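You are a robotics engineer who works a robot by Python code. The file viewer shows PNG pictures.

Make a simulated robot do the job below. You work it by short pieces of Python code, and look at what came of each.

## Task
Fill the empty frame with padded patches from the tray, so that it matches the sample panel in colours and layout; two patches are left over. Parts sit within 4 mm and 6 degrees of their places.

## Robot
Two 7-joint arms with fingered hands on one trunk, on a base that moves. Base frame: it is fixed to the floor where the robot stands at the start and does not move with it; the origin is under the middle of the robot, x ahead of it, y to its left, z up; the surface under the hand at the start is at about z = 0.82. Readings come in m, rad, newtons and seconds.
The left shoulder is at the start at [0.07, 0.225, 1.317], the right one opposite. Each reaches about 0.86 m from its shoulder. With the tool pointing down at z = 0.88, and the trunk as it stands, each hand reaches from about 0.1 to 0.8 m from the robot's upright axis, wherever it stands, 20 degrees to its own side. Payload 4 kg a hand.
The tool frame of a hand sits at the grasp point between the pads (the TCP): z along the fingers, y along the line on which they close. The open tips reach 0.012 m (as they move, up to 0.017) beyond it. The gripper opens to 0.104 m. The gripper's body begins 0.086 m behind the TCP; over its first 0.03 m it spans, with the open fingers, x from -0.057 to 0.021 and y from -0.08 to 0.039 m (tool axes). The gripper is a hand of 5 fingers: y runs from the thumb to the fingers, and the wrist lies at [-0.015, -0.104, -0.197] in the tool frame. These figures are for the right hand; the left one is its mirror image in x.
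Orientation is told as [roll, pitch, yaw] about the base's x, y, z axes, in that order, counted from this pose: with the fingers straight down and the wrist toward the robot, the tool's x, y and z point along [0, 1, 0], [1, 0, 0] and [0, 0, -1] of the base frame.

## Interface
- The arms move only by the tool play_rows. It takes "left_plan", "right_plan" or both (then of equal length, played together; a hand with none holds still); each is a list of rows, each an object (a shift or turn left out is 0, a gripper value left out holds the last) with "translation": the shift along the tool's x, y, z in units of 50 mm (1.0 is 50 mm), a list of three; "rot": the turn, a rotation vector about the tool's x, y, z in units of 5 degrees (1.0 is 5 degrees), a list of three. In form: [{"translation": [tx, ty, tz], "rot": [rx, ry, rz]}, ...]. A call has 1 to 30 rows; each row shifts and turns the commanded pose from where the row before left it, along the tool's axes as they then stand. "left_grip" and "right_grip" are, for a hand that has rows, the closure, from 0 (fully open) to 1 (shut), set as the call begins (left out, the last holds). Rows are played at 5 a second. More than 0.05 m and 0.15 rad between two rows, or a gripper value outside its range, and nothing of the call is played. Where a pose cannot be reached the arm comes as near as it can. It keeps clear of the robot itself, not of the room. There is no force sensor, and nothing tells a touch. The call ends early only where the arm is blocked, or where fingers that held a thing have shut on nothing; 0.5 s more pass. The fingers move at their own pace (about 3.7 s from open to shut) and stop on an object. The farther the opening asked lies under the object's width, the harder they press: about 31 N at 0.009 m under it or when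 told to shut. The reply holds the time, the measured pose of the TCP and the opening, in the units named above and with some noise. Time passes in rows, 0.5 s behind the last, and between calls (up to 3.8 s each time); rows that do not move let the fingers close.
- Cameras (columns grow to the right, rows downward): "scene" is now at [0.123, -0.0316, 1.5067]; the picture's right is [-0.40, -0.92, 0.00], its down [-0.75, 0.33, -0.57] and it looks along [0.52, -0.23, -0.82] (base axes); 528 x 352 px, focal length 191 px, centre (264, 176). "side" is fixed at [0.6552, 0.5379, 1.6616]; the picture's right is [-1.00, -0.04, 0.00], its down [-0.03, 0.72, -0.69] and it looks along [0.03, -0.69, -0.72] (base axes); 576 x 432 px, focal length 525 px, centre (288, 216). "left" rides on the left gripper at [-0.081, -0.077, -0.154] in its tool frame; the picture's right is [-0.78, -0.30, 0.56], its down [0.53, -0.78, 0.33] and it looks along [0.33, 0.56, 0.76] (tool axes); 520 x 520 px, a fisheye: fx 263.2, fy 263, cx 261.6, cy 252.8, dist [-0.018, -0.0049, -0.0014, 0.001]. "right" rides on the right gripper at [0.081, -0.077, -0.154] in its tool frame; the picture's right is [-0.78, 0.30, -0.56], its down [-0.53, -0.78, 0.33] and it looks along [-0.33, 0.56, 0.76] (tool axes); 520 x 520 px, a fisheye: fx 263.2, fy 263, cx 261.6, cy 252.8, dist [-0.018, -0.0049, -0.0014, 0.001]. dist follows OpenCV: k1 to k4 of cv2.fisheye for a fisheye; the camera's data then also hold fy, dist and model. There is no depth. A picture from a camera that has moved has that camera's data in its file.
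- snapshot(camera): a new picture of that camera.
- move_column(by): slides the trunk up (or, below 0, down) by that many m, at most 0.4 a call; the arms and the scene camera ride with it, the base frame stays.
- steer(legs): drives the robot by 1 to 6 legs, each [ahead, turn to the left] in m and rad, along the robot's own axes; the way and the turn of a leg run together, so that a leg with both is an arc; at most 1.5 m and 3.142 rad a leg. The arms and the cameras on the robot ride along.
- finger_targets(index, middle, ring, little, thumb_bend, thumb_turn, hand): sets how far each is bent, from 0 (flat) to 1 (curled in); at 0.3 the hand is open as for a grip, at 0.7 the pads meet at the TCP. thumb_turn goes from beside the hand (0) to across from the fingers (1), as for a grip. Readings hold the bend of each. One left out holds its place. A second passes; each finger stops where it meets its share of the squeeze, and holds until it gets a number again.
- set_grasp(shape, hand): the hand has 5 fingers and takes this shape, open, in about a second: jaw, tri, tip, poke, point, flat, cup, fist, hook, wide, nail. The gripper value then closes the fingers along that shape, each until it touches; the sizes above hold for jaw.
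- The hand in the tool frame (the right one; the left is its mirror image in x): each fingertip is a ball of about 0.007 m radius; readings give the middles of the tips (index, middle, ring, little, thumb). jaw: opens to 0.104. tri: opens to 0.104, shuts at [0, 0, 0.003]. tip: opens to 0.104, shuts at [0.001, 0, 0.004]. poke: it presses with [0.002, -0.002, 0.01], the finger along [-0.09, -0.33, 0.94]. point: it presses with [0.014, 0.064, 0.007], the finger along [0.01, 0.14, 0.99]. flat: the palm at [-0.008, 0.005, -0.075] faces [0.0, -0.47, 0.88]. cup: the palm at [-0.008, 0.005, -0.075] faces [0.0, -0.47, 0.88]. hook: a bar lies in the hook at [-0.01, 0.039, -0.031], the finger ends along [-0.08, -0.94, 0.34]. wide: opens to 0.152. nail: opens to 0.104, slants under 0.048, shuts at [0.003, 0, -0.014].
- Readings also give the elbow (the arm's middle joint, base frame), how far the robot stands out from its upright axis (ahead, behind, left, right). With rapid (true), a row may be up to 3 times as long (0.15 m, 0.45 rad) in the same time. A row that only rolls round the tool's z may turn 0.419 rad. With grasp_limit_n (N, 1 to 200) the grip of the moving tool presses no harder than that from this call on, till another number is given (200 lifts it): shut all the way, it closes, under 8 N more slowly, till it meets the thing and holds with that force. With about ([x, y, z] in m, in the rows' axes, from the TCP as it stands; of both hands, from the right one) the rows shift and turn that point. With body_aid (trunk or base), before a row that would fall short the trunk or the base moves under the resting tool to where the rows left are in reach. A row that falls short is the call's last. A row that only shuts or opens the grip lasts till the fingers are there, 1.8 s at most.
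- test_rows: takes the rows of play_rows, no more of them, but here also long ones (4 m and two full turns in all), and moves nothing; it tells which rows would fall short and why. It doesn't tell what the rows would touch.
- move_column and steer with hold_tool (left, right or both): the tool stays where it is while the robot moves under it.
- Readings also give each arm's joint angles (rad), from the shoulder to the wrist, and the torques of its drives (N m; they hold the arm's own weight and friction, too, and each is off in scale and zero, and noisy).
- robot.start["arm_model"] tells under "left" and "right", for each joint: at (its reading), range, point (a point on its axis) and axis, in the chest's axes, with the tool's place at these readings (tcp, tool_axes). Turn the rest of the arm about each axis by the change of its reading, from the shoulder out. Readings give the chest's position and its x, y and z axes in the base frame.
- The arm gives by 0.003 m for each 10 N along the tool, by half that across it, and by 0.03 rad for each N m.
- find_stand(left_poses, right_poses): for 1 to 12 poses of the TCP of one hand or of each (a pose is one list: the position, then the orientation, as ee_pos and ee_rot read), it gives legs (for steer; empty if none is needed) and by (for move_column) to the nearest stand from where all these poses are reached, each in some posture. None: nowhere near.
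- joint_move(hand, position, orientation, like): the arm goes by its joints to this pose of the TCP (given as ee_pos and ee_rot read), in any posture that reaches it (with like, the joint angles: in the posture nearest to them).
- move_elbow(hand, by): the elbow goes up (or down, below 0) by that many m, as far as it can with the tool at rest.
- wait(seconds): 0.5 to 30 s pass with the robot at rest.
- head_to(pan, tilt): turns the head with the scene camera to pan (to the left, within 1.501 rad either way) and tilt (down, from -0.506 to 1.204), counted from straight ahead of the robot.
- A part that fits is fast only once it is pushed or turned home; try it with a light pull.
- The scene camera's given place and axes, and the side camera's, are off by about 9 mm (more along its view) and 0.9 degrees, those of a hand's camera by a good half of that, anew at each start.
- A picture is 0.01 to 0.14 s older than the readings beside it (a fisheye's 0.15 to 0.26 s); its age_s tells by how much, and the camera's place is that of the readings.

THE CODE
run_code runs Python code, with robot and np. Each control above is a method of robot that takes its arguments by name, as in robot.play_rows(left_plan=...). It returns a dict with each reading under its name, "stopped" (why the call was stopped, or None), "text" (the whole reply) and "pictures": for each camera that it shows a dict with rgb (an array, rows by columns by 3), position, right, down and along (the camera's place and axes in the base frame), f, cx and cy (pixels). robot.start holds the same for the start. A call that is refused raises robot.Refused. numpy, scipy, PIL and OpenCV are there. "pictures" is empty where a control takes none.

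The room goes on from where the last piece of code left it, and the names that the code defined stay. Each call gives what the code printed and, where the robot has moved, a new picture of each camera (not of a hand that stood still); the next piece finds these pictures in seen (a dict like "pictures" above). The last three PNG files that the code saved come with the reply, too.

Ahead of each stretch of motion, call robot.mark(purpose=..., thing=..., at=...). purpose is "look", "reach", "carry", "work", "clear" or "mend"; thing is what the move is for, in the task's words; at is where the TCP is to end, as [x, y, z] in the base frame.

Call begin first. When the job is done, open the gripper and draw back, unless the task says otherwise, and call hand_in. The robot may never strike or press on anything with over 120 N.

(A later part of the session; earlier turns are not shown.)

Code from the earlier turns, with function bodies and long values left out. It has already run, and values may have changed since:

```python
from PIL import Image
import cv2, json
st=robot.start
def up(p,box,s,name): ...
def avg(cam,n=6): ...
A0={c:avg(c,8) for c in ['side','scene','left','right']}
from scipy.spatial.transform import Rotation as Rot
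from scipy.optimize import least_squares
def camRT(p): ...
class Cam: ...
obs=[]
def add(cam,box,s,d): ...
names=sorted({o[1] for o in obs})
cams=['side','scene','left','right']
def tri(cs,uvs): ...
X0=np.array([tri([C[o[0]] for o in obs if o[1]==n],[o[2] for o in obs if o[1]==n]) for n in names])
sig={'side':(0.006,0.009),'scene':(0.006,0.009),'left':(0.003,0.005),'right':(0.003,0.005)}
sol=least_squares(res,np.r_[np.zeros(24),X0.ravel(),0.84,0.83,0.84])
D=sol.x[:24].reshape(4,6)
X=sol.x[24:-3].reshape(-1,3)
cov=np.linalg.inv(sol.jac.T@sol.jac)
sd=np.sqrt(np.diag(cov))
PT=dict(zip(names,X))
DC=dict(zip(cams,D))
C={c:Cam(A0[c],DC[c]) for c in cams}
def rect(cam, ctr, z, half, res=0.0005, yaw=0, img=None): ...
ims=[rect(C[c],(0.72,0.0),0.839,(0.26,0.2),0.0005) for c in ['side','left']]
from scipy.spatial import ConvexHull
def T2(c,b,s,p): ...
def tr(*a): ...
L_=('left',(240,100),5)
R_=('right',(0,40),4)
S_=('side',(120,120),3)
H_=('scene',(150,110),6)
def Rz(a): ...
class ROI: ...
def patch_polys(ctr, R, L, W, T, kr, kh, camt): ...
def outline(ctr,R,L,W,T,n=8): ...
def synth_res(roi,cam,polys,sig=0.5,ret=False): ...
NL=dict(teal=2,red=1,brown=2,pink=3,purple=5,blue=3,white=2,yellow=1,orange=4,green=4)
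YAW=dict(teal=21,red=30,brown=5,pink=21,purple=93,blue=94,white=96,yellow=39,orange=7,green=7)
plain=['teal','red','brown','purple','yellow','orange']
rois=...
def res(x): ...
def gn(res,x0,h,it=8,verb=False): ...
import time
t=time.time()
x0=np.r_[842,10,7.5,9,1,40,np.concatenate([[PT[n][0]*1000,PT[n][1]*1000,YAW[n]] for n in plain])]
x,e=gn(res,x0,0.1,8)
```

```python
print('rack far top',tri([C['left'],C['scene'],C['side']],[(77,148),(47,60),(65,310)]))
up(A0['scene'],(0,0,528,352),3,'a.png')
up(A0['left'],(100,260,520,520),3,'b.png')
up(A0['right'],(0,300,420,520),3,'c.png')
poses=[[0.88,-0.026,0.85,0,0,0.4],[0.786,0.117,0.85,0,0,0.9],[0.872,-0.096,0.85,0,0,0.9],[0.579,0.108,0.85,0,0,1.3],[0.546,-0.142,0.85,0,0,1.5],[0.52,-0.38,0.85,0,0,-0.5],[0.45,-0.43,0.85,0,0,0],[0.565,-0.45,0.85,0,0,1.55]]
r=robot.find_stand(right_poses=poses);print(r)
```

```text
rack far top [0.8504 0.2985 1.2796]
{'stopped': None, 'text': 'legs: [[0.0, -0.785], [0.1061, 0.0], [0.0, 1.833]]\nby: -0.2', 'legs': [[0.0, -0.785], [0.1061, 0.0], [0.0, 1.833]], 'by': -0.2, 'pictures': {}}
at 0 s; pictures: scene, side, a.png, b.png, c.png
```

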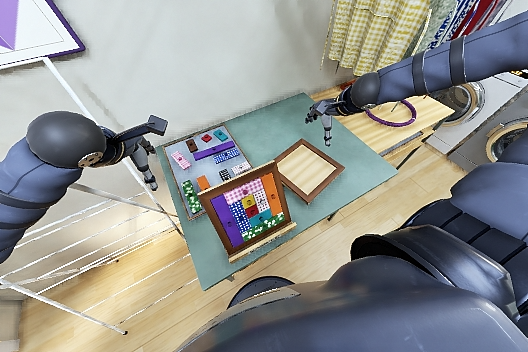

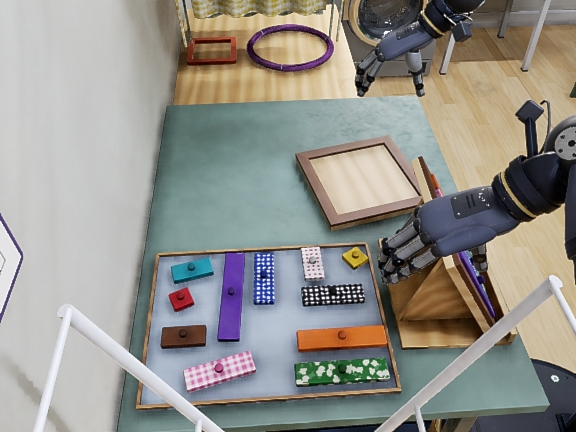

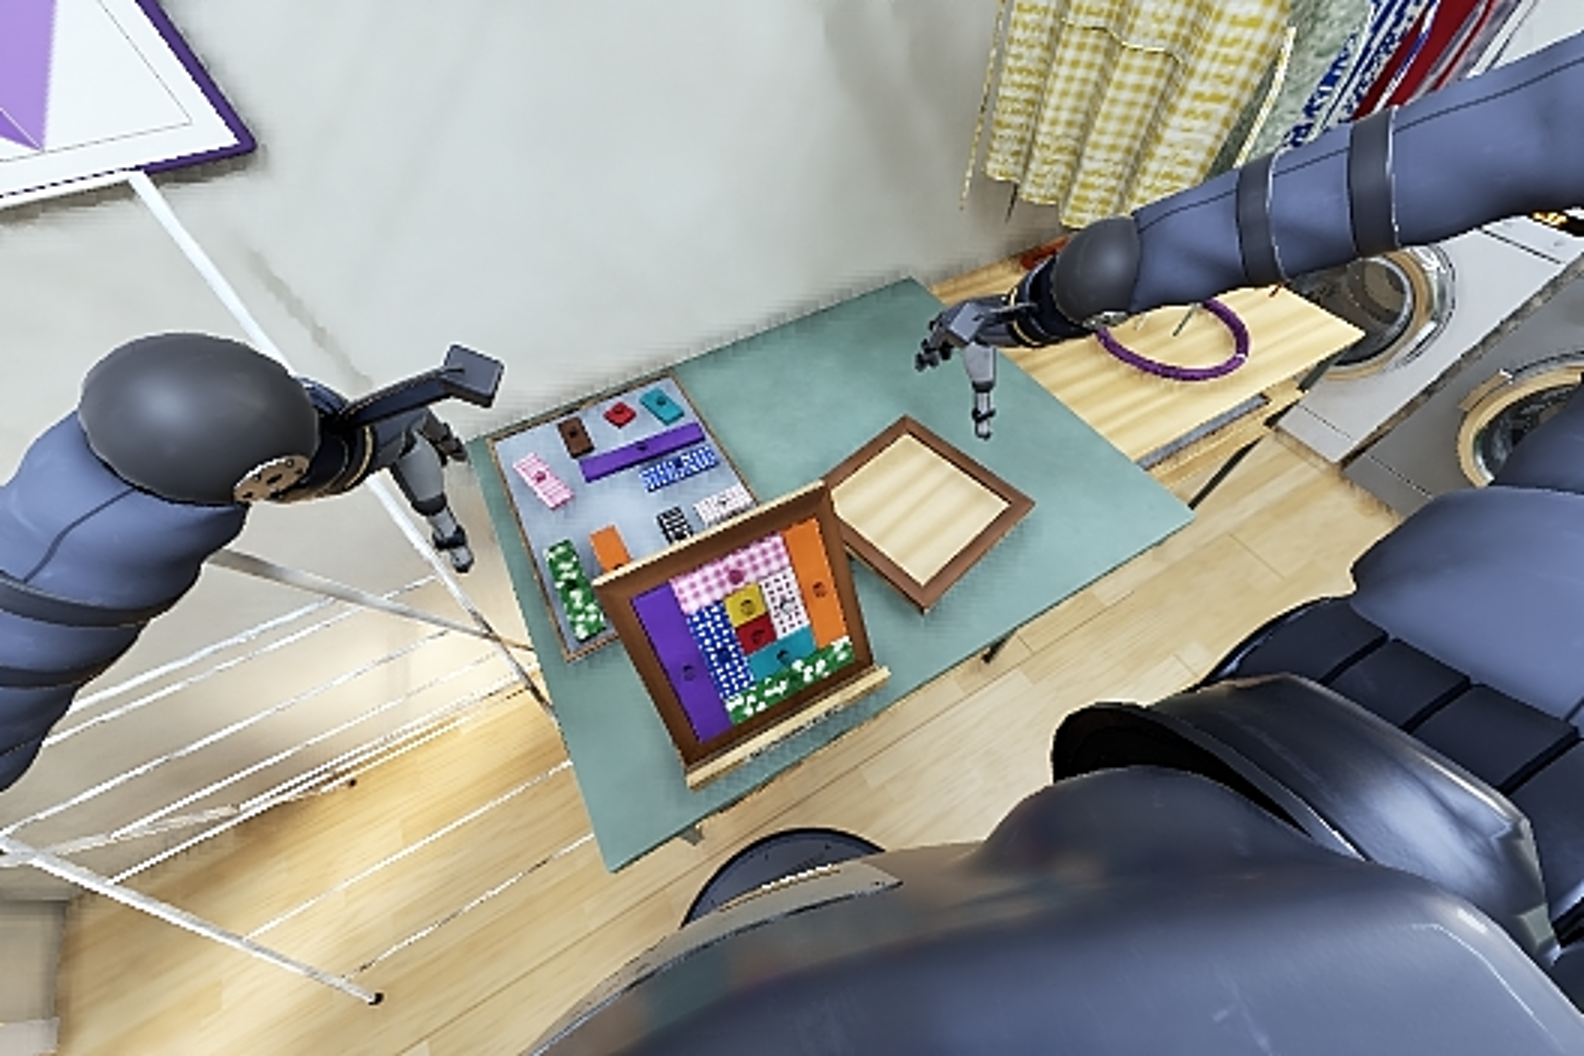

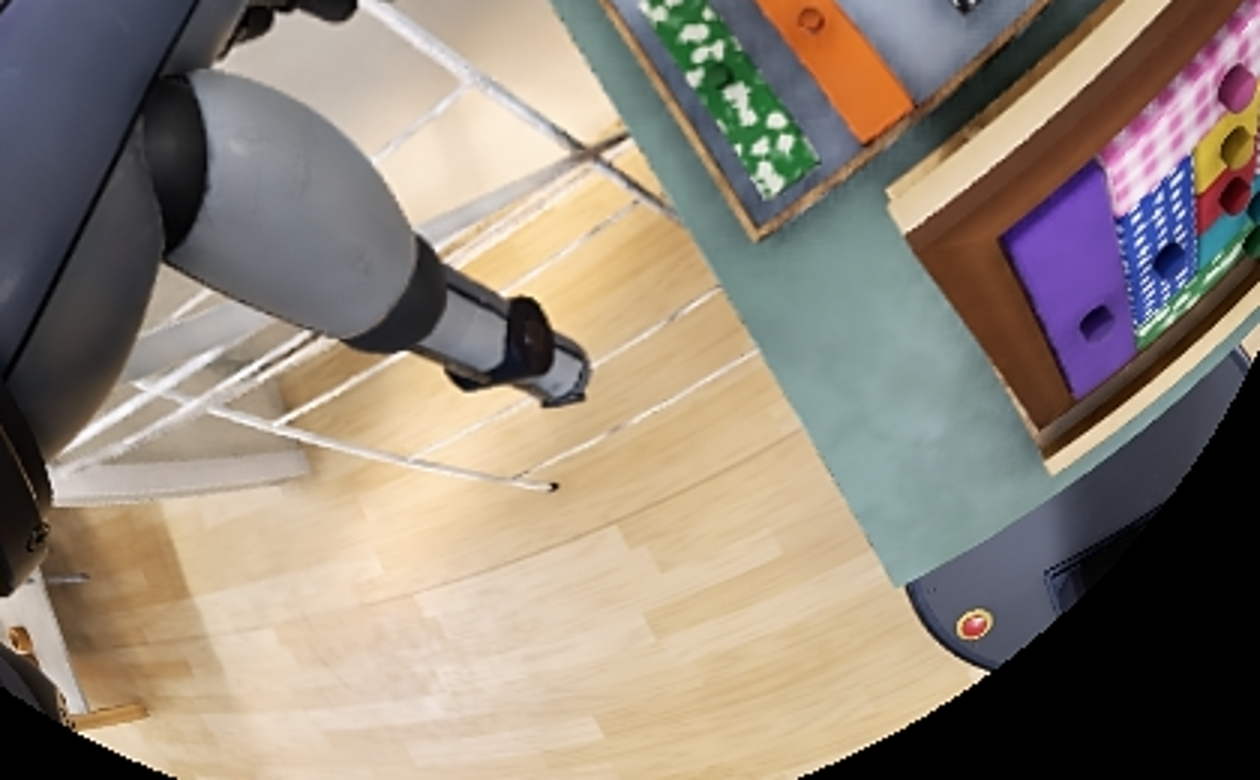

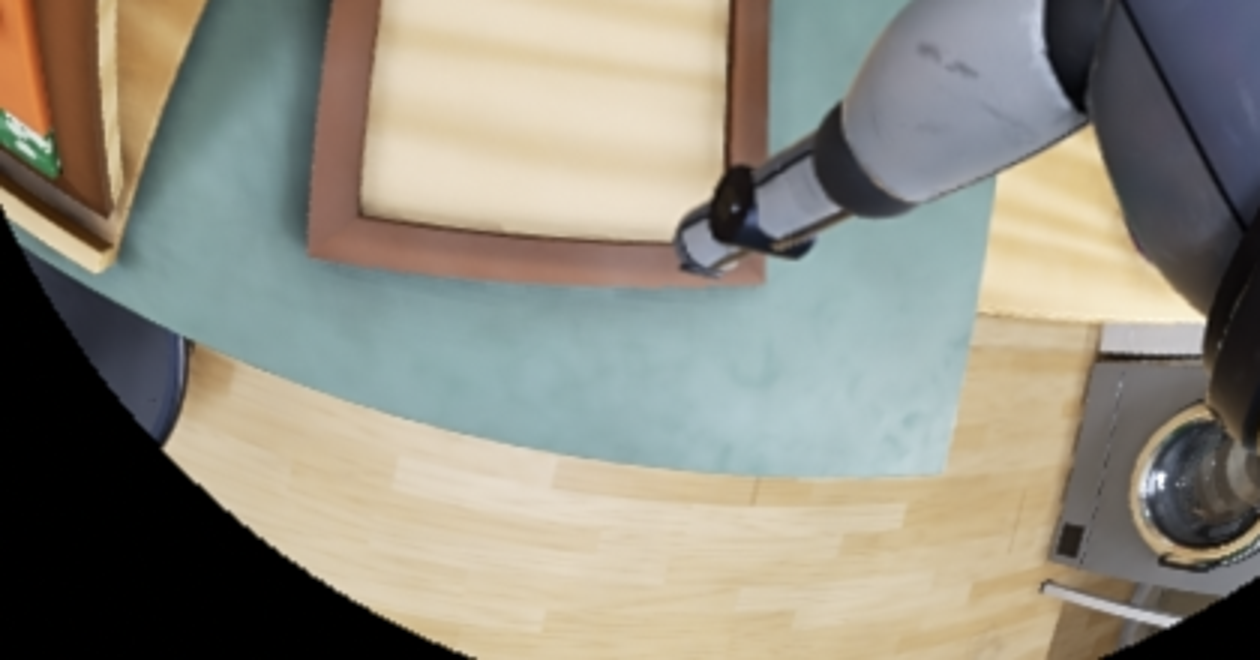

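```python
for z in (0.2,0.25,0.3):
    print(z,C['left'].onz([(100+908/3,260+590/3),(100+990/3,260+668/3),(100+1045/3,260+570/3),(100+1160/3,260+508/3),(100+1060/3,260+612/3),(100+1245/3,260+350/3)],z).round(3).tolist(),C['right'].onz([(190/3,300+345/3),(163/3,300+447/3)],z).round(3).tolist(),C['scene'].onz([(270,276),(229,305)],z).round(3).tolist())
up(A0['scene'],(195,190,375,310),7,'a.png')
up(A0['side'],(400,330,576,432),7,'b.png')
AM=st['arm_model']
def fk(q,hand='right'):
    m=AM[hand];R=np.eye(3);t=np.zeros(3);pts=[];axs=[]
    for i in range(7):
        p=np.array(m['point'][i]);a=np.array(m['axis'][i]);a=a/np.linalg.norm(a)
        pts.append(R@p+t);axs.append(R@a)
        th=q[i]-m['at'][i];K=np.array([[0,-a[2],a[1]],[a[2],0,-a[0]],[-a[1],a[0],0]]);Ri=np.eye(3)+np.sin(th)*K+(1-np.cos(th))*K@K
        t=R@(p-Ri@p)+t;R=R@Ri
    return R@np.array(m['tcp'])+t,R@np.array(m['tool_axes']).T,np.array(pts),np.array(axs)
R0=np.array([[0,1,0],[1,0,0],[0,0,-1.]])
def toolR(rpy): return Rot.from_euler('xyz',rpy).as_matrix()@R0
def ikstep(q,p,R,hand='right',it=15):
    q=np.array(q,float);rg=np.array(AM[hand]['range'])
    for _ in range(it):
        t,Rt,pts,axs=fk(q,hand);e=np.r_[p-t,0.3*Rot.from_matrix(R@Rt.T).as_rotvec()]
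        if np.linalg.norm(e)<2e-4:break
        J=np.r_[np.cross(axs,t-pts).T,0.3*axs.T]
        q=np.clip(q+J.T@np.linalg.solve(J@J.T+1e-4*np.eye(6),e),rg[:,0],rg[:,1])
    return q,np.linalg.norm(e)
FC=np.array([0.5196,-0.3825]);FA=np.radians(20.0)
CELL=dict(purple=(0,2,0),blue=(0,1,0),pink=(2,0,90),yellow=(1,0,0),red=(0,0,0),white=(0.5,-1,0),teal=(-1,-0.5,90),orange=(0.5,-2,0),green=(-2,-0.5,90))
def cell(n): return FC+Rz(FA)[:2,:2]@np.array(CELL[n][:2])*0.04
YW=dict(purple=(108,35),blue=(94,20),white=(96,20),orange=(90,103),green=(97,20),pink=(70,-21),teal=(75,-15),red=(30,20),yellow=(128,20))
def sim(stand,zc=1.317):
    Rb=Rz(stand[2]);tb=np.array([stand[0],stand[1],zc])
    q=np.array(AM['right']['at']);t,R,_,_=fk(q);p=Rb@t+tb;y=np.degrees(stand[2])
    def go(p2,y2):
        nonlocal q,p,y
        for s in np.linspace(0,1,12)[1:]:
            q,e=ikstep(q,Rb.T@(p+(p2-p)*s-tb),Rb.T@toolR([0,0,np.radians(y+(y2-y)*s)]))
        p,y=p2,y2;pts=fk(q)[2]@Rb.T+tb
        return f"e{e:.3f} q{np.degrees(q).round().astype(int)} el{pts[3].round(2)}"
    for n in YW:
        print(n.ljust(7),go(np.r_[PT[n][:2],0.853],YW[n][0]),'|',go(np.r_[cell(n),0.863],YW[n][1]))
print(np.degrees(AM['right']['range']).round().tolist())
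sim((0.11,-0.12,np.radians(30)))
```

```text
0.2 [[-0.002, 0.266, 0.2], [-0.192, 0.196, 0.2], [-0.069, 0.084, 0.2], [-0.076, -0.09, 0.2], [-0.15, 0.082, 0.2], [0.056, -0.276, 0.2]] [[0.086, -0.249, 0.2], [-0.078, -0.257, 0.2]] [[0.257, -0.107, 0.2], [0.213, 0.17, 0.2]]
0.25 [[0.017, 0.256, 0.25], [-0.165, 0.189, 0.25], [-0.047, 0.082, 0.25], [-0.054, -0.084, 0.25], [-0.125, 0.08, 0.25], [0.073, -0.261, 0.25]] [[0.102, -0.251, 0.25], [-0.054, -0.258, 0.25]] [[0.251, -0.104, 0.25], [0.209, 0.163, 0.25]]
0.3 [[0.036, 0.245, 0.3], [-0.137, 0.181, 0.3], [-0.025, 0.079, 0.3], [-0.032, -0.078, 0.3], [-0.099, 0.078, 0.3], [0.089, -0.247, 0.3]] [[0.118, -0.253, 0.3], [-0.031, -0.26, 0.3]] [[0.246, -0.101, 0.3], [0.206, 0.155, 0.3]]
[[-66.0, 170.0], [-23.0, 147.0], [-147.0, 147.0], [2.0, 144.0], [-164.0, 164.0], [-115.0, 115.0], [-172.0, 172.0]]
purple  e0.277 q[-66 147  16  57  30  47  55] el[ 0.6  -0.3   1.41] | e0.000 q[-64  97 -15 130 141  46 -58] el[ 0.48 -0.54  1.32]
blue    e0.195 q[-66 147  10  78  51  31  42] el[ 0.6  -0.3   1.41] | e0.000 q[-60 100 -23 129 144  54 -45] el[ 0.49 -0.54  1.33]
white   e0.129 q[-66 147   5  97  74  27  11] el[ 0.6  -0.3   1.41] | e0.000 q[-52 108 -37 119 130  47 -21] el[ 0.51 -0.51  1.36]
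orange  e0.225 q[-66 147  27 102 142  14 -43] el[ 0.6  -0.3   1.42] | e0.001 q[-66 116 -27  87  36  51   6] el[ 0.55 -0.47  1.36]
green   e0.280 q[-66 147  31  96 124   8 -26] el[ 0.6  -0.3   1.42] | e0.000 q[-41 100 -60 125 121  58 -28] el[ 0.48 -0.55  1.34]
pink    e0.000 q[  76   11 -134   34  160  -23  -53] el[ 0.58 -0.16  1.22] | e0.133 q[  81   83 -143  127  164   68  -44] el[ 0.49 -0.54  1.29]
teal    e0.000 q[  66   28 -110   16  157  -49  -84] el[ 0.59 -0.26  1.19] | e0.000 q[  66   96 -147  131  158   64  -38] el[ 0.42 -0.58  1.31]
red     e0.131 q[  86   18 -147   47  146   -6    8] el[ 0.6  -0.2   1.28] | e0.002 q[  77  106 -147  125  149   33  -67] el[ 0.37 -0.6   1.32]
yellow  e0.165 q[ -66  132   23  106  164  -20 -121] el[ 0.59 -0.38  1.39] | e0.000 q[-33  99 -43 122 145  41 -44] el[ 0.48 -0.55  1.34]
at 0 s; pictures: a.png, b.png
```

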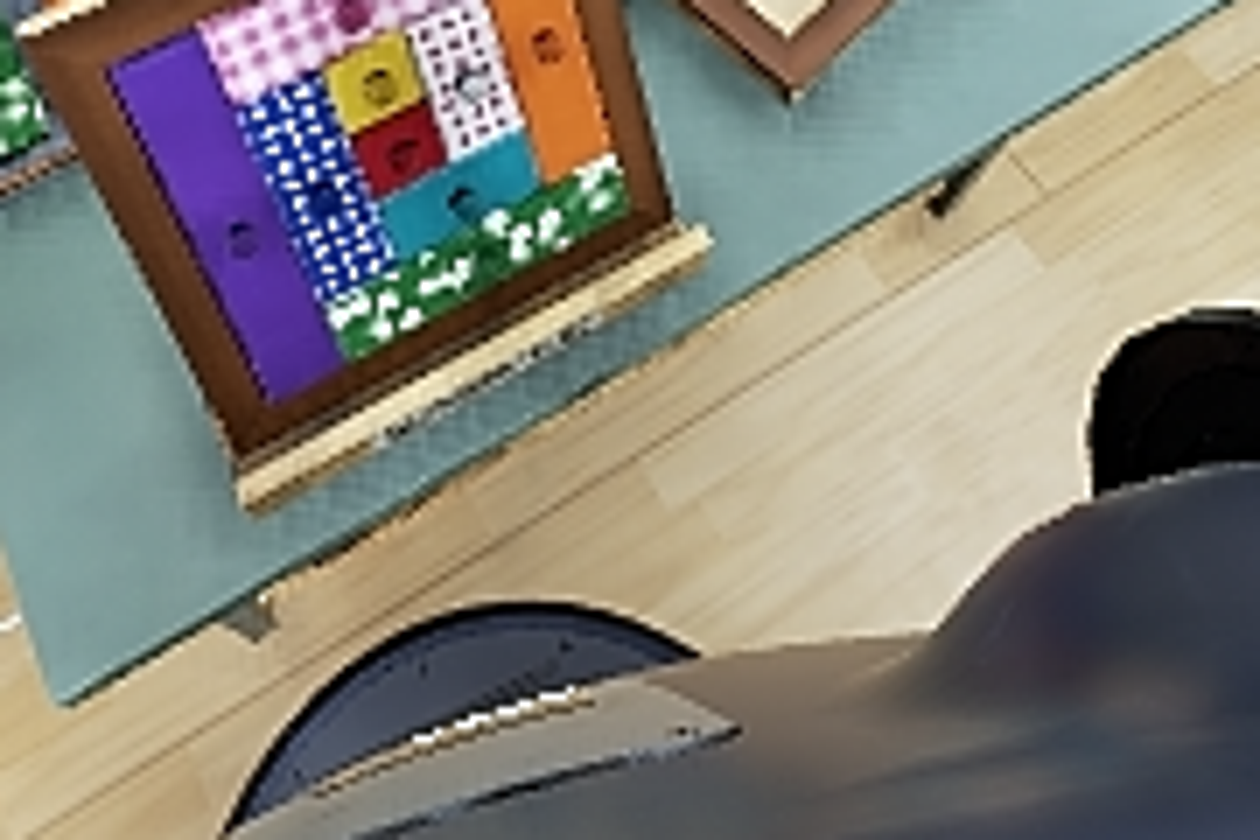

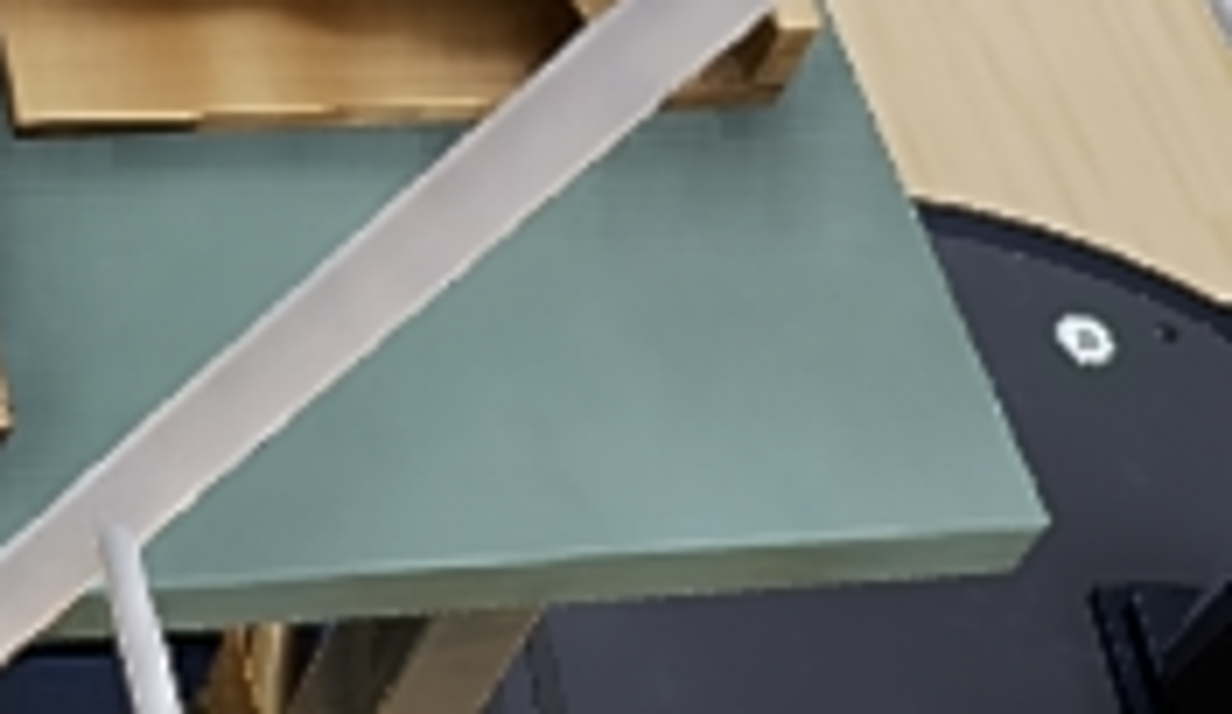

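```python
# easel as a convex body: table axes are turned by 6.8 deg
TA=np.radians(6.8)
EO=np.array([0.461,-0.2,0]);
def easel_d(P):
    l=(np.atleast_2d(P)-EO)@Rz(TA)   # x along depth, y along width 0..0.255
    poly=np.array([[0.003,1.055],[-0.022,1.068],[-0.165,0.86],[-0.165,0.82],[0.035,0.82],[0.035,0.84]])
    q=l[:,[0,2]];d=np.full(len(q),9.);ins=np.ones(len(q),bool)
    for i in range(len(poly)):
        a,b=poly[i],poly[(i+1)%len(poly)];v=b-a;s=np.clip((q-a)@v/(v@v),0,1);d=np.minimum(d,np.linalg.norm(q-a-s[:,None]*v,axis=1));ins&=(v[0]*(q-a)[:,1]-v[1]*(q-a)[:,0])>0
    d[ins]=0;dy=np.maximum(0,np.maximum(-0.008-l[:,1],l[:,1]-0.258));return np.hypot(d,dy)
HS=np.array([[0,0,-0.01,0.025],[-0.02,0.045,-0.02,0.04],[-0.02,0.02,-0.08,0.045],[0,-0.04,-0.06,0.03],[-0.015,-0.035,-0.11,0.05],[-0.015,-0.07,-0.15,0.045],[-0.015,-0.104,-0.197,0.05],[0.081,-0.077,-0.16,0.035],[0.04,-0.085,-0.17,0.03]])
def hand_clear(p,R): return (easel_d(HS[:,:3]@R.T+p)-HS[:,3]).min()
def arm_clear(pts):
    s=np.linspace(0,1,10)[:,None];return easel_d(np.r_[pts[1]+(pts[3]-pts[1])*s,pts[3]+(pts[5]-pts[3])*s]).min()-0.055
def swivel(pts):
    a=pts[5]-pts[1];a/=np.linalg.norm(a);dn=np.array([0,0,-1.]);dn=dn-a*(dn@a);dn/=np.linalg.norm(dn);rt=np.cross(dn,a)
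    e=pts[3]-pts[1];return np.arctan2(e@rt,e@dn)
def iksw(p,R,sw,q0=None,hand='right'):
    rg=np.array(AM[hand]['range'])
    def f(q):
        t,Rt,pts,_=fk(q,hand);return np.r_[t-p,0.3*Rot.from_matrix(Rt@R.T).as_rotvec(),0.05*(swivel(pts)-sw)]
    q0=np.radians([50,30,-60,80,60,-50,0]) if q0 is None else q0
    s=least_squares(f,np.clip(q0,rg[:,0]+1e-3,rg[:,1]-1e-3),bounds=(rg[:,0],rg[:,1]),max_nfev=40);return s.x,np.linalg.norm(s.fun[:6])
def sim2(stand,zc,sw,YW):
    Rb=Rz(np.radians(stand[2]));tb=np.array([stand[0],stand[1],zc]);print(stand,zc,sw,'shoulder',Rb@[0.07,-0.225,0]+tb)
    for n in YW:
        o=n.ljust(7)
        for p,y in ((np.r_[PT[n][:2],0.855],YW[n][0]),(np.r_[cell(n),0.863],YW[n][1])):
            R=toolR([0,0,np.radians(y)]);q,e=iksw(Rb.T@(p-tb),Rb.T@R,np.radians(sw));pts=fk(q)[2]@Rb.T+tb
            o+=f" e{e:.3f} q{np.degrees(q).round().astype(int)} h{hand_clear(p,R):.3f} a{arm_clear(pts):.3f} |"
        print(o)
sim2((0.15,-0.17,25),1.317,80,YW)
sim2((0.15,-0.17,25),1.317,50,YW)
sim2((0.19,-0.2,30),1.317,80,YW)
```

```text
(0.15, -0.17, 25) 1.317 80 shoulder [ 0.3085 -0.3443  1.317 ]
purple  e0.000 q[ 61  20 -78  35 112 -60 -85] h0.229 a0.141 | e0.000 q[-51  42  -2 135   6 -43  29] h0.038 a0.113 |
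blue    e0.000 q[ 51  39 -74  73  93 -45 -51] h0.147 a0.174 | e0.000 q[-55  36   5 135   2 -46  39] h0.046 a0.128 |
white   e0.000 q[ 39  50 -68  97  79 -43 -38] h0.053 a0.132 | e0.000 q[-55  33  21 127  28 -41  15] h0.118 a0.198 |
orange  e0.000 q[ 56  27 -91  90  56 -37   5] h0.011 a0.079 | e0.018 q[ 104  103 -147  104  123  -46 -104] h0.175 a0.257 |
green   e0.000 q[ 59  15 -93  75  70 -36 -11] h0.028 a0.091 | e0.053 q[ 100  147 -147  134   42  -29    8] h0.134 a0.251 |
pink    e0.000 q[ 64  -3 -86  19  98 -35 -36] h0.207 a0.098 | e0.000 q[-18  59 -28 128  -1 -82 101] h0.058 a0.072 |
teal    e0.000 q[ 61  24 -74  31 108 -46 -63] h0.268 a0.153 | e0.000 q[-60  24   9 137 -14 -57  66] h0.070 a0.139 |
red     e0.000 q[ 61  18 -81  43  50 -37  34] h0.285 a0.135 | e0.000 q[-57  30  16 132  17 -42  22] h0.084 a0.165 |
yellow  e0.000 q[ 38  50 -72 103  88 -55 -66] h0.016 a0.099 | e0.000 q[-50  41  10 130  14 -45  34] h0.075 a0.154 |
(0.15, -0.17, 25) 1.317 50 shoulder [ 0.3085 -0.3443  1.317 ]
purple  e0.000 q[ 53  16 -47  35  83 -69 -83] h0.229 a0.109 | e0.000 q[-49  15  11 135  23 -51  -8] h0.038 a0.113 |
blue    e0.000 q[ 34  29 -39  73  71 -63 -54] h0.147 a0.133 | e0.000 q[-50  10  16 135  18 -51   1] h0.046 a0.128 |
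white   e0.000 q[ 16  36 -32  97  65 -65 -47] h0.053 a0.109 | e0.000 q[-42   9  32 127  37 -56 -16] h0.118 a0.198 |
orange  e0.000 q[ 34  22 -60  90  48 -55 -14] h0.011 a0.035 | e0.001 q[ 154  147 -147  100   77  -97  -96] h0.175 a0.242 |
green   e0.000 q[ 42  12 -64  75  55 -53 -23] h0.028 a0.032 | e0.000 q[-44 -19  49 133  49 -64 -50] h0.134 a0.206 |
pink    e0.000 q[ 60  -4 -56  19  70 -40 -37] h0.207 a0.082 | e0.000 q[-29  34  -5 128  -9 -80  73] h0.058 a0.072 |
teal    e0.000 q[ 53  20 -43  31  79 -54 -62] h0.268 a0.129 | e0.000 q[-53  -2  21 137  -3 -53  31] h0.070 a0.139 |
red     e0.000 q[ 51  14 -50  43  32 -44  21] h0.285 a0.094 | e0.000 q[-47   5  27 132  30 -54 -13] h0.084 a0.165 |
yellow  e0.000 q[ 14  36 -35 103  72 -79 -70] h0.016 a0.082 | e0.000 q[-42  16  21 130  25 -54   0] h0.075 a0.154 |
(0.19, -0.2, 30) 1.317 80 shoulder [ 0.3631 -0.3599  1.317 ]
purple  e0.000 q[ 56  31 -76  57 104 -53 -70] h0.229 a0.183 | e0.000 q[-59  31  -4 139  -6 -42  31] h0.038 a0.113 |
blue    e0.000 q[ 46  45 -71  85  82 -41 -37] h0.147 a0.200 | e0.000 q[-62  19   5 139  -5 -43  32] h0.046 a0.128 |
white   e0.000 q[ 33  53 -67 106  66 -40 -23] h0.053 a0.137 | e0.000 q[-60  16  24 133  25 -40   7] h0.118 a0.198 |
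orange  e0.000 q[ 55  28 -94  95  44 -39  21] h0.011 a0.088 | e0.002 q[ 131  142 -147  110   88  -77  -93] h0.175 a0.246 |
green   e0.000 q[ 59  16 -94  81  59 -37   4] h0.028 a0.109 | e0.002 q[-61 -23  40 135  54 -48 -50] h0.134 a0.216 |
pink    e0.000 q[ 62   9 -86  44  75 -33  -6] h0.207 a0.135 | e0.000 q[-23  59 -33 134  -8 -89 110] h0.058 a0.072 |
teal    e0.000 q[ 54  37 -71  56  93 -40 -42] h0.268 a0.196 | e0.000 q[-64  -8  15 139 -13 -45  41] h0.070 a0.139 |
red     e0.000 q[ 58  27 -80  60  38 -44  51] h0.285 a0.175 | e0.000 q[-62  10  18 137  16 -40   9] h0.084 a0.165 |
yellow  e0.000 q[ 35  52 -73 110  80 -50 -54] h0.016 a0.101 | e0.000 q[-58  28  11 135   5 -44  33] h0.075 a0.154 |
at 0 s; pictures: none, as the robot has not moved
```

```python
print(C['scene'].onz([(195+258/7,190+643/7),(195+275/7,190+630/7),(195+935/7,190+215/7)],0))
def ikbest(p,R,sw):
    best=None
    for q0 in ([50,30,-60,80,60,-50,0],[-20,45,10,110,30,-50,0],[0,50,0,90,90,-70,-80]):
        q,e=iksw(p,R,sw,np.radians(q0))
        if best is None or e<best[1]: best=(q,e)
        if e<1e-4 and q[1]<1.57: return q,e
    return best
def sim2(stand,zc,sw,YW):
    Rb=Rz(np.radians(stand[2]));tb=np.array([stand[0],stand[1],zc]);print(stand,zc,sw,'shoulder',Rb@[0.07,-0.225,0]+tb)
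    for n in YW:
        o=n.ljust(7)
        for p,y in ((np.r_[PT[n][:2],0.855],YW[n][0]),(np.r_[cell(n),0.863],YW[n][1])):
            R=toolR([0,0,np.radians(y)]);q,e=ikbest(Rb.T@(p-tb),Rb.T@R,np.radians(sw));pts=fk(q)[2]@Rb.T+tb
            o+=f" e{e:.3f} q{np.degrees(q).round().astype(int)} h{hand_clear(p,R):.3f} a{arm_clear(pts):.3f} |"
        print(o)
YW=dict(purple=(103,30),blue=(94,20),white=(96,20),orange=(110,123),green=(107,30),pink=(80,-11),teal=(70,-20),red=(30,20),yellow=(138,30))
sim2((0.12,-0.14,22),1.29,65,YW)
sim2((0.12,-0.14,22),1.29,45,YW)
sim2((0.15,-0.17,18),1.27,65,YW)
```

```text
[[ 0.349   0.142   0.    ]
 [ 0.3533  0.1228  0.    ]
 [ 0.4617 -0.7313  0.    ]]
(0.12, -0.14, 22) 1.29 65 shoulder [ 0.2692 -0.3224  1.29  ]
purple  e0.000 q[ 61  16 -62  29  99 -66 -84] h0.221 a0.092 | e0.000 q[-47  34   9 137  22 -52  13] h0.029 a0.106 |
blue    e0.000 q[ 47  34 -56  68  86 -59 -57] h0.147 a0.133 | e0.000 q[-48  30  16 135  22 -52  16] h0.046 a0.128 |
white   e0.000 q[ 30  44 -47  94  78 -59 -47] h0.053 a0.113 | e0.000 q[-45  30  29 125  41 -52  -1] h0.118 a0.198 |
orange  e0.000 q[ 49  24 -71  82  78 -56 -44] h0.039 a0.054 | e0.000 q[ -17   51   17   90   88 -100 -109] h0.169 a0.236 |
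green   e0.000 q[ 54  14 -75  71  78 -52 -39] h0.043 a0.043 | e0.000 q[-53   8  42 131  58 -59 -39] h0.153 a0.230 |
pink    e0.014 q[ 66  -7 -62   7  91 -46 -62] h0.214 a0.075 | e0.000 q[-27  47  -2 127   6 -72  66] h0.049 a0.090 |
teal    e0.000 q[ 64  16 -60  16  98 -52 -68] h0.265 a0.102 | e0.000 q[-52  24  17 138  -3 -64  56] h0.067 a0.129 |
red     e0.000 q[ 60  14 -65  35  50 -40  16] h0.285 a0.081 | e0.000 q[-48  27  25 132  33 -52   4] h0.084 a0.165 |
yellow  e0.000 q[ 31  43 -52  97  87 -79 -80] h0.008 a0.089 | e0.000 q[-41  35  22 126  42 -52  -3] h0.092 a0.171 |
(0.12, -0.14, 22) 1.29 45 shoulder [ 0.2692 -0.3224  1.29  ]
purple  e0.000 q[ 57  13 -42  29  79 -71 -84] h0.221 a0.074 | e0.000 q[-42  16  16 137  28 -60  -8] h0.029 a0.106 |
blue    e0.000 q[ 38  27 -35  68  71 -70 -60] h0.147 a0.101 | e0.000 q[-42  13  22 135  27 -60  -5] h0.046 a0.128 |
white   e0.000 q[ 19  33 -26  94  66 -73 -52] h0.053 a0.092 | e0.000 q[-35  15  35 125  41 -65 -17] h0.118 a0.197 |
orange  e0.000 q[ 37  18 -51  82  66 -68 -48] h0.039 a0.019 | e0.000 q[ -10   38   26   90   73 -114 -112] h0.169 a0.218 |
green   e0.000 q[ 43  10 -56  71  64 -64 -44] h0.043 a0.002 | e0.000 q[-40  -4  51 131  56 -74 -50] h0.153 a0.218 |
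pink    e0.014 q[ 66  -8 -43   7  72 -47 -62] h0.214 a0.075 | e0.000 q[-26  29   7 127   3 -74  47] h0.049 a0.090 |
teal    e0.000 q[ 62  14 -40  16  78 -55 -68] h0.265 a0.095 | e0.000 q[-46   7  24 138   1 -64  35] h0.067 a0.129 |
red     e0.000 q[ 56  10 -45  35  36 -44   9] h0.285 a0.057 | e0.000 q[-39  11  31 132  36 -63 -14] h0.084 a0.165 |
yellow  e0.000 q[ 19  32 -30  97  74 -94 -82] h0.008 a0.068 | e0.000 q[-33  20  28 126  42 -65 -19] h0.092 a0.171 |
(0.15, -0.17, 18) 1.27 65 shoulder [ 0.2861 -0.3624  1.27  ]
purple  e0.000 q[ 62  12 -66  36  97 -65 -75] h0.221 a0.111 | e0.000 q[-40  46  -8 143   9 -57  32] h0.029 a0.106 |
blue    e0.000 q[ 51  29 -62  72  83 -58 -49] h0.147 a0.155 | e0.000 q[-45  40   2 142  10 -58  32] h0.046 a0.128 |
white   e0.000 q[ 38  40 -58  97  74 -58 -38] h0.053 a0.123 | e0.000 q[-44  35  21 133  33 -55  10] h0.118 a0.198 |
orange  e0.000 q[ 53  16 -76  81  77 -55 -37] h0.039 a0.070 | e0.000 q[ -14   52   10  100   89  -98 -100] h0.169 a0.240 |
green   e0.000 q[ 57   5 -79  69  77 -52 -35] h0.043 a0.055 | e0.000 q[-55   8  35 139  52 -59 -33] h0.153 a0.230 |
pink    e0.015 q[ 68 -15 -65   7  89 -45 -56] h0.214 a0.067 | e0.000 q[-15  52 -20 133   4 -81  75] h0.049 a0.090 |
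teal    e0.000 q[ 63  16 -63  32  89 -51 -52] h0.265 a0.126 | e0.002 q[-51  35   3 144 -11 -74  70] h0.067 a0.129 |
red     e0.000 q[ 62   8 -69  39  46 -44  23] h0.285 a0.096 | e0.000 q[-48  33  15 139  23 -55  17] h0.084 a0.165 |
yellow  e0.000 q[ 40  38 -62 100  87 -76 -72] h0.008 a0.098 | e0.000 q[-39  41  12 133  33 -55   9] h0.092 a0.171 |
at 0 s; pictures: none, as the robot has not moved
```

```python
print('rack near top',C['side'].onz([(553,282),(576,310)],1.28))
print('rack near foot',C['scene'].onz([(125,333)],0),'cross',tri([C['scene'],C['left']],[(3,280),(100+150/3,260+388/3)]))
def easel_d(P):
    l=(np.atleast_2d(P)-EO)@Rz(TA)
    poly=np.array([[0.003,1.052],[-0.022,1.068],[-0.165,0.86],[-0.165,0.82],[0.035,0.82],[0.035,0.84],[-0.02,1.0]])
    q=l[:,[0,2]];d=np.full(len(q),9.)
    for i in range(len(poly)):
        a,b=poly[i],poly[(i+1)%len(poly)];v=b-a;s=np.clip((q-a)@v/(v@v),0,1);d=np.minimum(d,np.linalg.norm(q-a-s[:,None]*v,axis=1))
    ins=np.array([cv2.pointPolygonTest(poly.astype(np.float32),(float(a),float(b)),False)>0 for a,b in q])
    d[ins]=0;dy=np.maximum(0,np.maximum(-0.008-l[:,1],l[:,1]-0.258));return np.hypot(d,dy)
YW=dict(purple=(103,30),blue=(94,20),white=(96,20),orange=(100,113),green=(107,30),pink=(80,-11),teal=(55,-35),red=(20,10),yellow=(123,15))
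sim2((0.06,0.0,30),1.27,80,YW)
sim2((0.06,0.0,30),1.27,55,YW)
sim2((0.09,-0.05,28),1.29,80,YW)
sim2((0.09,-0.05,28),1.29,55,YW)
```

```text
rack near top [[0.4217 0.2413 1.28  ]
 [0.4108 0.2708 1.28  ]]
rack near foot [[0.3414 0.8392 0.    ]] cross [0.5734 0.8211 0.7709]
(0.06, 0.0, 30) 1.27 80 shoulder [ 0.2331 -0.1599  1.27  ]
purple  e0.000 q[ 61  39 -66  30 114 -74 -97] h0.232 a0.056 | e0.000 q[-60  28  46 122  66 -47 -24] h0.029 a0.106 |
blue    e0.000 q[ 40  57 -49  65 106 -63 -76] h0.159 a0.069 | e0.000 q[-60  28  48 118  64 -45 -16] h0.046 a0.128 |
white   e0.000 q[  6  64 -19  90  99 -62 -71] h0.067 a0.075 | e0.000 q[-58  36  52 102  78 -46 -28] h0.118 a0.195 |
orange  e0.000 q[ 37  57 -58  98  87 -50 -45] h0.040 a0.022 | e0.000 q[ -29   63   31   57  100 -100 -129] h0.173 a0.171 |
green   e0.000 q[ 50  48 -71  90  91 -51 -48] h0.057 a0.033 | e0.000 q[-62  22  60 106  89 -56 -54] h0.153 a0.228 |
pink    e0.000 q[ 63  30 -73  39 105 -49 -58] h0.225 a0.054 | e0.000 q[-53  44  38 114  31 -52  44] h0.057 a0.090 |
teal    e0.000 q[ 59  43 -63  29 108 -49 -59] h0.272 a0.055 | e0.000 q[-61  25  46 124  20 -59  58] h0.062 a0.103 |
red     e0.000 q[ 58  42 -67  48  59 -39  22] h0.285 a0.048 | e0.000 q[-60  29  50 115  60 -44  -6] h0.069 a0.149 |
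yellow  e0.000 q[ -7  64  -9  99  99 -76 -89] h0.024 a0.054 | e0.000 q[-57  37  47 110  63 -44  -8] h0.067 a0.146 |
(0.06, 0.0, 30) 1.27 55 shoulder [ 0.2331 -0.1599  1.27  ]
purple  e0.000 q[ 55  36 -38  30  89 -80 -95] h0.232 a0.036 | e0.000 q[-43  14  53 122  62 -67 -35] h0.029 a0.106 |
blue    e0.000 q[ 28  46 -19  65  85 -77 -75] h0.159 a0.024 | e0.000 q[-43  15  56 118  59 -65 -28] h0.046 a0.126 |
white   e0.000 q[  2  47   3  90  82 -80 -70] h0.067 a0.044 | e0.000 q[-39  26  59 102  67 -65 -35] h0.118 a0.173 |
orange  e0.000 q[ 18  43 -26  98  73 -69 -49] h0.040 a-0.030 | e0.000 q[ -16   54   42   57   78 -112 -129] h0.173 a0.144 |
green   e0.000 q[ 31  38 -40  90  75 -69 -51] h0.057 a-0.036 | e0.000 q[-44  13  70 106  76 -76 -57] h0.153 a0.203 |
pink    e0.000 q[ 55  26 -46  39  81 -58 -57] h0.225 a0.026 | e0.000 q[-36  28  43 114  30 -63  22] h0.057 a0.089 |
teal    e0.000 q[ 53  39 -35  29  83 -55 -58] h0.272 a0.035 | e0.000 q[-44  11  53 124  20 -67  34] h0.062 a0.103 |
red     e0.000 q[ 48  36 -38  48  43 -48  12] h0.285 a0.007 | e0.000 q[-42  17  58 115  56 -63 -20] h0.069 a0.143 |
yellow  e0.000 q[ -7  45   8  99  83 -95 -89] h0.024 a0.030 | e0.000 q[-39  24  54 110  57 -62 -21] h0.067 a0.137 |
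(0.09, -0.05, 28) 1.29 80 shoulder [ 0.2574 -0.2158  1.29  ]
purple  e0.000 q[ 59  36 -69  38 112 -67 -89] h0.232 a0.077 | e0.000 q[-59  27  34 128  51 -44 -12] h0.029 a0.106 |
blue    e0.000 q[ 43  52 -56  70 102 -57 -69] h0.159 a0.107 | e0.000 q[-59  26  38 125  49 -43  -5] h0.046 a0.128 |
white   e0.000 q[ 16  61 -35  94  93 -55 -62] h0.067 a0.099 | e0.000 q[-56  33  44 112  65 -43 -18] h0.118 a0.198 |
orange  e0.000 q[ 45  48 -72  97  80 -45 -36] h0.040 a0.049 | e0.000 q[ -34   58   31   73   99  -94 -120] h0.173 a0.202 |
green   e0.000 q[ 54  38 -80  87  87 -46 -42] h0.057 a0.060 | e0.000 q[-61  16  53 115  81 -52 -50] h0.153 a0.230 |
pink    e0.000 q[ 64  22 -77  37 104 -45 -54] h0.225 a0.072 | e0.000 q[-49  45  26 120  19 -55  56] h0.057 a0.090 |
teal    e0.000 q[ 56  41 -65  40 100 -43 -46] h0.272 a0.084 | e0.000 q[-60  24  34 130   7 -62  67] h0.062 a0.103 |
red     e0.000 q[ 58  35 -71  50  50 -40  33] h0.285 a0.072 | e0.000 q[-59  27  41 122  45 -43   5] h0.069 a0.149 |
yellow  e0.000 q[  6  62 -29 103  95 -68 -81] h0.024 a0.073 | e0.000 q[-56  35  38 118  48 -43   5] h0.067 a0.146 |
(0.09, -0.05, 28) 1.29 55 shoulder [ 0.2574 -0.2158  1.29  ]
purple  e0.000 q[ 51  32 -41  38  88 -75 -88] h0.232 a0.048 | e0.000 q[-45  10  42 128  52 -62 -30] h0.029 a0.106 |
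blue    e0.000 q[ 29  42 -26  70  82 -71 -68] h0.159 a0.063 | e0.000 q[-44  10  46 125  50 -61 -24] h0.046 a0.128 |
white   e0.000 q[  5  45  -8  94  78 -74 -64] h0.067 a0.069 | e0.000 q[-40  20  52 112  60 -62 -30] h0.118 a0.185 |
orange  e0.000 q[ 25  38 -40  97  68 -63 -42] h0.040 a-0.001 | e0.000 q[ -20   46   40   73   79 -109 -120] h0.173 a0.176 |
green   e0.000 q[ 36  31 -51  87  71 -63 -46] h0.057 a-0.004 | e0.000 q[-44   5  64 115  71 -73 -56] h0.153 a0.211 |
pink    e0.000 q[ 56  18 -51  37  80 -53 -53] h0.225 a0.046 | e0.000 q[-37  26  32 120  20 -63  32] h0.057 a0.090 |
teal    e0.000 q[ 48  36 -36  40  76 -51 -46] h0.272 a0.054 | e0.000 q[-46   7  42 130  10 -65  41] h0.062 a0.103 |
red     e0.000 q[ 48  30 -43  50  36 -47  22] h0.285 a0.032 | e0.000 q[-43  12  49 122  47 -59 -15] h0.069 a0.148 |
yellow  e0.000 q[ -3  44  -5 103  80 -88 -82] h0.024 a0.049 | e0.000 q[-40  19  45 118  48 -59 -14] h0.067 a0.144 |
at 0 s; pictures: none, as the robot has not moved
```

```python
from scipy.interpolate import BSpline
CMD={h:[np.array(st[h+'_ee_pos']),toolR([0,0,0])] for h in ('left','right')}
LAST=st; LOG=[]
def smooth_path(W,vmax=0.04,wmax=0.12,blend=0.06,ramp=3):
    # W: rows of [x,y,z,yaw,(roll,pitch)]; corners rounded, speed ramps at both ends
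    W=np.array(W,float);sc=np.r_[1,1,1,[vmax/wmax]*(W.shape[1]-3)];P=[W[0]]
    for i in range(1,len(W)-1):
        a,b=W[i-1]-W[i],W[i+1]-W[i];la,lb=np.linalg.norm(a*sc),np.linalg.norm(b*sc)
        p0=W[i]+a*min(blend/la,0.5);p1=W[i]+b*min(blend/lb,0.5)
        P+=[(1-t)**2*p0+2*t*(1-t)*W[i]+t*t*p1 for t in np.linspace(0,1,12)]
    P=np.array(P+[W[-1]]);d=np.diff(P*sc,axis=0);s=np.r_[0,np.cumsum(np.maximum(np.linalg.norm(d[:,:3],axis=1),np.linalg.norm(d[:,3:],axis=1))+1e-12)]
    n=1
    while True:
        k=np.arange(n);v=np.minimum(1,np.minimum(k+0.7,n-k-0.5)/ramp)
        if v.sum()*vmax>=s[-1]:break
        n+=1
    ss=np.cumsum(v)/v.sum()*s[-1]
    return np.stack([np.interp(ss,s,P[:,j]) for j in range(P.shape[1])],1)
def poseR(w): return toolR([w[4],w[5],w[3]]) if len(w)>4 else toolR([0,0,w[3]])
def rows_for(hand,path):
    p,R=CMD[hand];rows=[]
    for w in path:
        R2=poseR(w);rows.append({'translation':(R.T@(w[:3]-p)/0.05).tolist(),'rot':(np.degrees(Rot.from_matrix(R.T@R2).as_rotvec())/5).tolist()});p,R=np.array(w[:3]),R2
    return rows,[p,R]
def cur(hand='right'):
    p,R=CMD[hand];e=Rot.from_matrix(R@R0.T).as_euler('xyz');return np.r_[p,e[2]]
def show(r,h='right'):
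    print('t',r['time_s'],'stop',r['stopped'],'pos',r[h+'_ee_pos'],'rot',np.degrees(r[h+'_ee_rot']).round(2),'gap',r[h+'_finger_gap'],'q',np.degrees(r[h+'_joint angles']).round().astype(int),'elbow',r[h+'_elbow'],'chest',r['chest position'])
def play(path,hand='right',quiet=False,**kw):
    global LAST
    for i in range(0,len(path),30):
        rows,end=rows_for(hand,path[i:i+30]);r=robot.play_rows(**{hand+'_plan':rows},**kw);CMD[hand]=end;LAST=r;LOG.append((end,{k:v for k,v in r.items() if k!='pictures'}))
        if r['stopped']: print(r['text']);break
    if not quiet: show(r,hand);print('  err mm',(np.array(r[hand+'_ee_pos'])-CMD[hand][0])*1000)
    return r
def test(path,hand='right'):
    rows,_=rows_for(hand,path[:30]);r=robot.test_rows(**{hand+'_plan':rows});print(r['text']);return r
sim2((0.11,-0.11,24),1.29,65,YW)
lp=smooth_path([cur('left'),[0.38,0.15,1.01,0.05],[0.3,0.22,0.92,0.2],[0.17,0.35,0.89,0.6],[0.02,0.43,0.89,1.0]])
print(len(lp));r=test(lp,'left');print(r.keys())
```

```text
(0.11, -0.11, 24) 1.29 65 shoulder [ 0.2655 -0.2871  1.29  ]
purple  e0.000 q[ 59  23 -59  34  98 -68 -84] h0.232 a0.081 | e0.000 q[-50  26  21 135  34 -51  -2] h0.029 a0.106 |
blue    e0.000 q[ 43  39 -50  70  87 -61 -60] h0.159 a0.119 | e0.000 q[-50  23  26 133  33 -52   3] h0.046 a0.128 |
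white   e0.000 q[ 23  48 -38  95  80 -61 -52] h0.067 a0.104 | e0.000 q[-46  27  36 121  49 -53 -10] h0.118 a0.198 |
orange  e0.000 q[ 43  32 -66  91  70 -53 -31] h0.040 a0.042 | e0.000 q[ -23   50   27   87   89  -98 -107] h0.173 a0.222 |
green   e0.000 q[ 51  21 -72  77  77 -53 -40] h0.057 a0.040 | e0.000 q[-52   8  49 126  65 -61 -44] h0.153 a0.230 |
pink    e0.002 q[ 67  -2 -63   7  95 -48 -65] h0.225 a0.077 | e0.000 q[-35  42  11 126  10 -67  58] h0.057 a0.090 |
teal    e0.000 q[ 55  30 -55  40  81 -45 -37] h0.272 a0.096 | e0.000 q[-52  23  20 136  -4 -72  69] h0.062 a0.103 |
red     e0.000 q[ 58  20 -62  43  39 -44  32] h0.285 a0.069 | e0.000 q[-50  22  30 130  31 -53  10] h0.069 a0.149 |
yellow  e0.000 q[ 17  49 -37 103  84 -73 -71] h0.024 a0.077 | e0.000 q[-44  31  27 126  33 -53  11] h0.067 a0.146 |
20
left hand would fall short: row 7, 8, 9, 10, 11, 12, 13, 14, 15, 16, 17, 18, 19 (row 7: joint 4 at its end (1 is at the shoulder); short by 0.03 m and 0.017 rad; another posture of the arm reaches the last pose; with body_aid the robot looks for a place from which the rows are in reach)
left fingertips at the last pose, as now bent (base frame): [[0.056, 0.476, 0.887], [0.043, 0.486, 0.886], [0.029, 0.496, 0.89], [0.015, 0.502, 0.909], [-0.012, 0.381, 0.888]]
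dict_keys(['stopped', 'text', 'left hand would fall short', 'left fingertips at the last pose, as now bent (base frame)', 'pictures'])
at 0 s; pictures: scene, side
```

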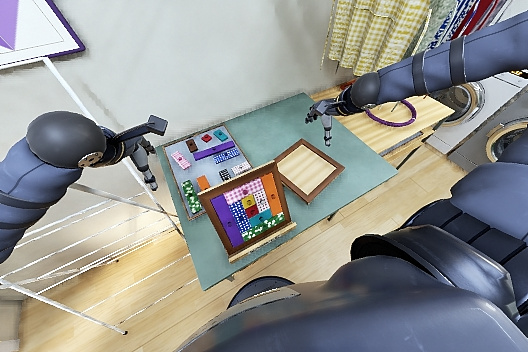

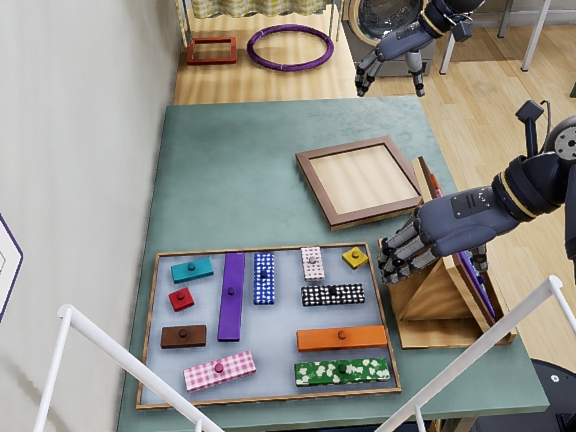

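```python
q=np.radians([0,30,0,144,0,0,0]);pts=fk(q)[2];print('min wrist dist',np.linalg.norm(pts[5]-pts[1]))
lp=smooth_path([cur('left'),[0.42,0.15,1.01,0.05],[0.32,0.22,0.885,0.2],[0.16,0.34,0.85,0.6],[0.0,0.43,0.89,1.0]])
for w in lp:
    wr=w[:3]+poseR(w)@[0.015,-0.104,-0.197];print(w.round(3),wr.round(3),np.linalg.norm(wr-[0.07,0.225,1.317]).round(3),(easel_d((HS[:,:3]*[-1,1,1])@poseR(w).T+w[:3])-HS[:,3]).min().round(3))
r=test(lp,'left')
```

```text
min wrist dist 0.23660262640092744
[0.482 0.122 1.141 0.003] [0.378 0.137 1.338] 0.321 0.103
[0.473 0.126 1.121 0.01 ] [0.369 0.14  1.318] 0.31 0.088
[0.458 0.133 1.09  0.021] [0.354 0.146 1.287] 0.296 0.069
[0.441 0.141 1.055 0.034] [0.337 0.152 1.252] 0.284 0.06
[0.423 0.15  1.021 0.052] [0.318 0.16  1.218] 0.275 0.069
[0.403 0.162 0.99  0.077] [0.298 0.169 1.187] 0.268 0.079
[0.381 0.177 0.961 0.109] [0.276 0.181 1.158] 0.264 0.079
[0.358 0.193 0.933 0.143] [0.253 0.193 1.13 ] 0.264 0.086
[0.335 0.21  0.906 0.181] [0.23  0.206 1.103] 0.267 0.095
[0.307 0.23  0.886 0.236] [0.203 0.22  1.083] 0.269 0.111
[0.277 0.252 0.876 0.308] [0.173 0.235 1.073] 0.266 0.134
[0.246 0.276 0.869 0.385] [0.144 0.25  1.066] 0.263 0.159
[0.215 0.299 0.862 0.463] [0.115 0.266 1.059] 0.265 0.185
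[0.183 0.322 0.856 0.541] [0.087 0.281 1.053] 0.27 0.211
[0.151 0.344 0.855 0.623] [0.058 0.295 1.052] 0.274 0.24
[0.117 0.364 0.861 0.707] [0.029 0.308 1.058] 0.275 0.27
[0.084 0.383 0.869 0.79 ] [0.    0.319 1.066] 0.277 0.301
[0.05  0.402 0.877 0.874] [-0.028  0.332  1.074] 0.282 0.333
[0.022 0.417 0.884 0.944] [-0.051  0.342  1.081] 0.289 0.359
[0.006 0.427 0.889 0.986] [-0.064  0.348  1.086] 0.295 0.376
[0.   0.43 0.89 1.  ] [-0.069  0.351  1.087] 0.297 0.381
left hand would fall short: row 20 (row 20: joint 7 at its end (1 is at the shoulder); short by 0.007 m and 0.017 rad; another posture of the arm reaches the last pose; with body_aid the robot looks for a place from which the rows are in reach)
left fingertips at the last pose, as now bent (base frame): [[0.036, 0.476, 0.887], [0.022, 0.486, 0.886], [0.009, 0.496, 0.89], [-0.006, 0.502, 0.909], [-0.032, 0.381, 0.888]]
at 0 s; pictures: scene, side
```

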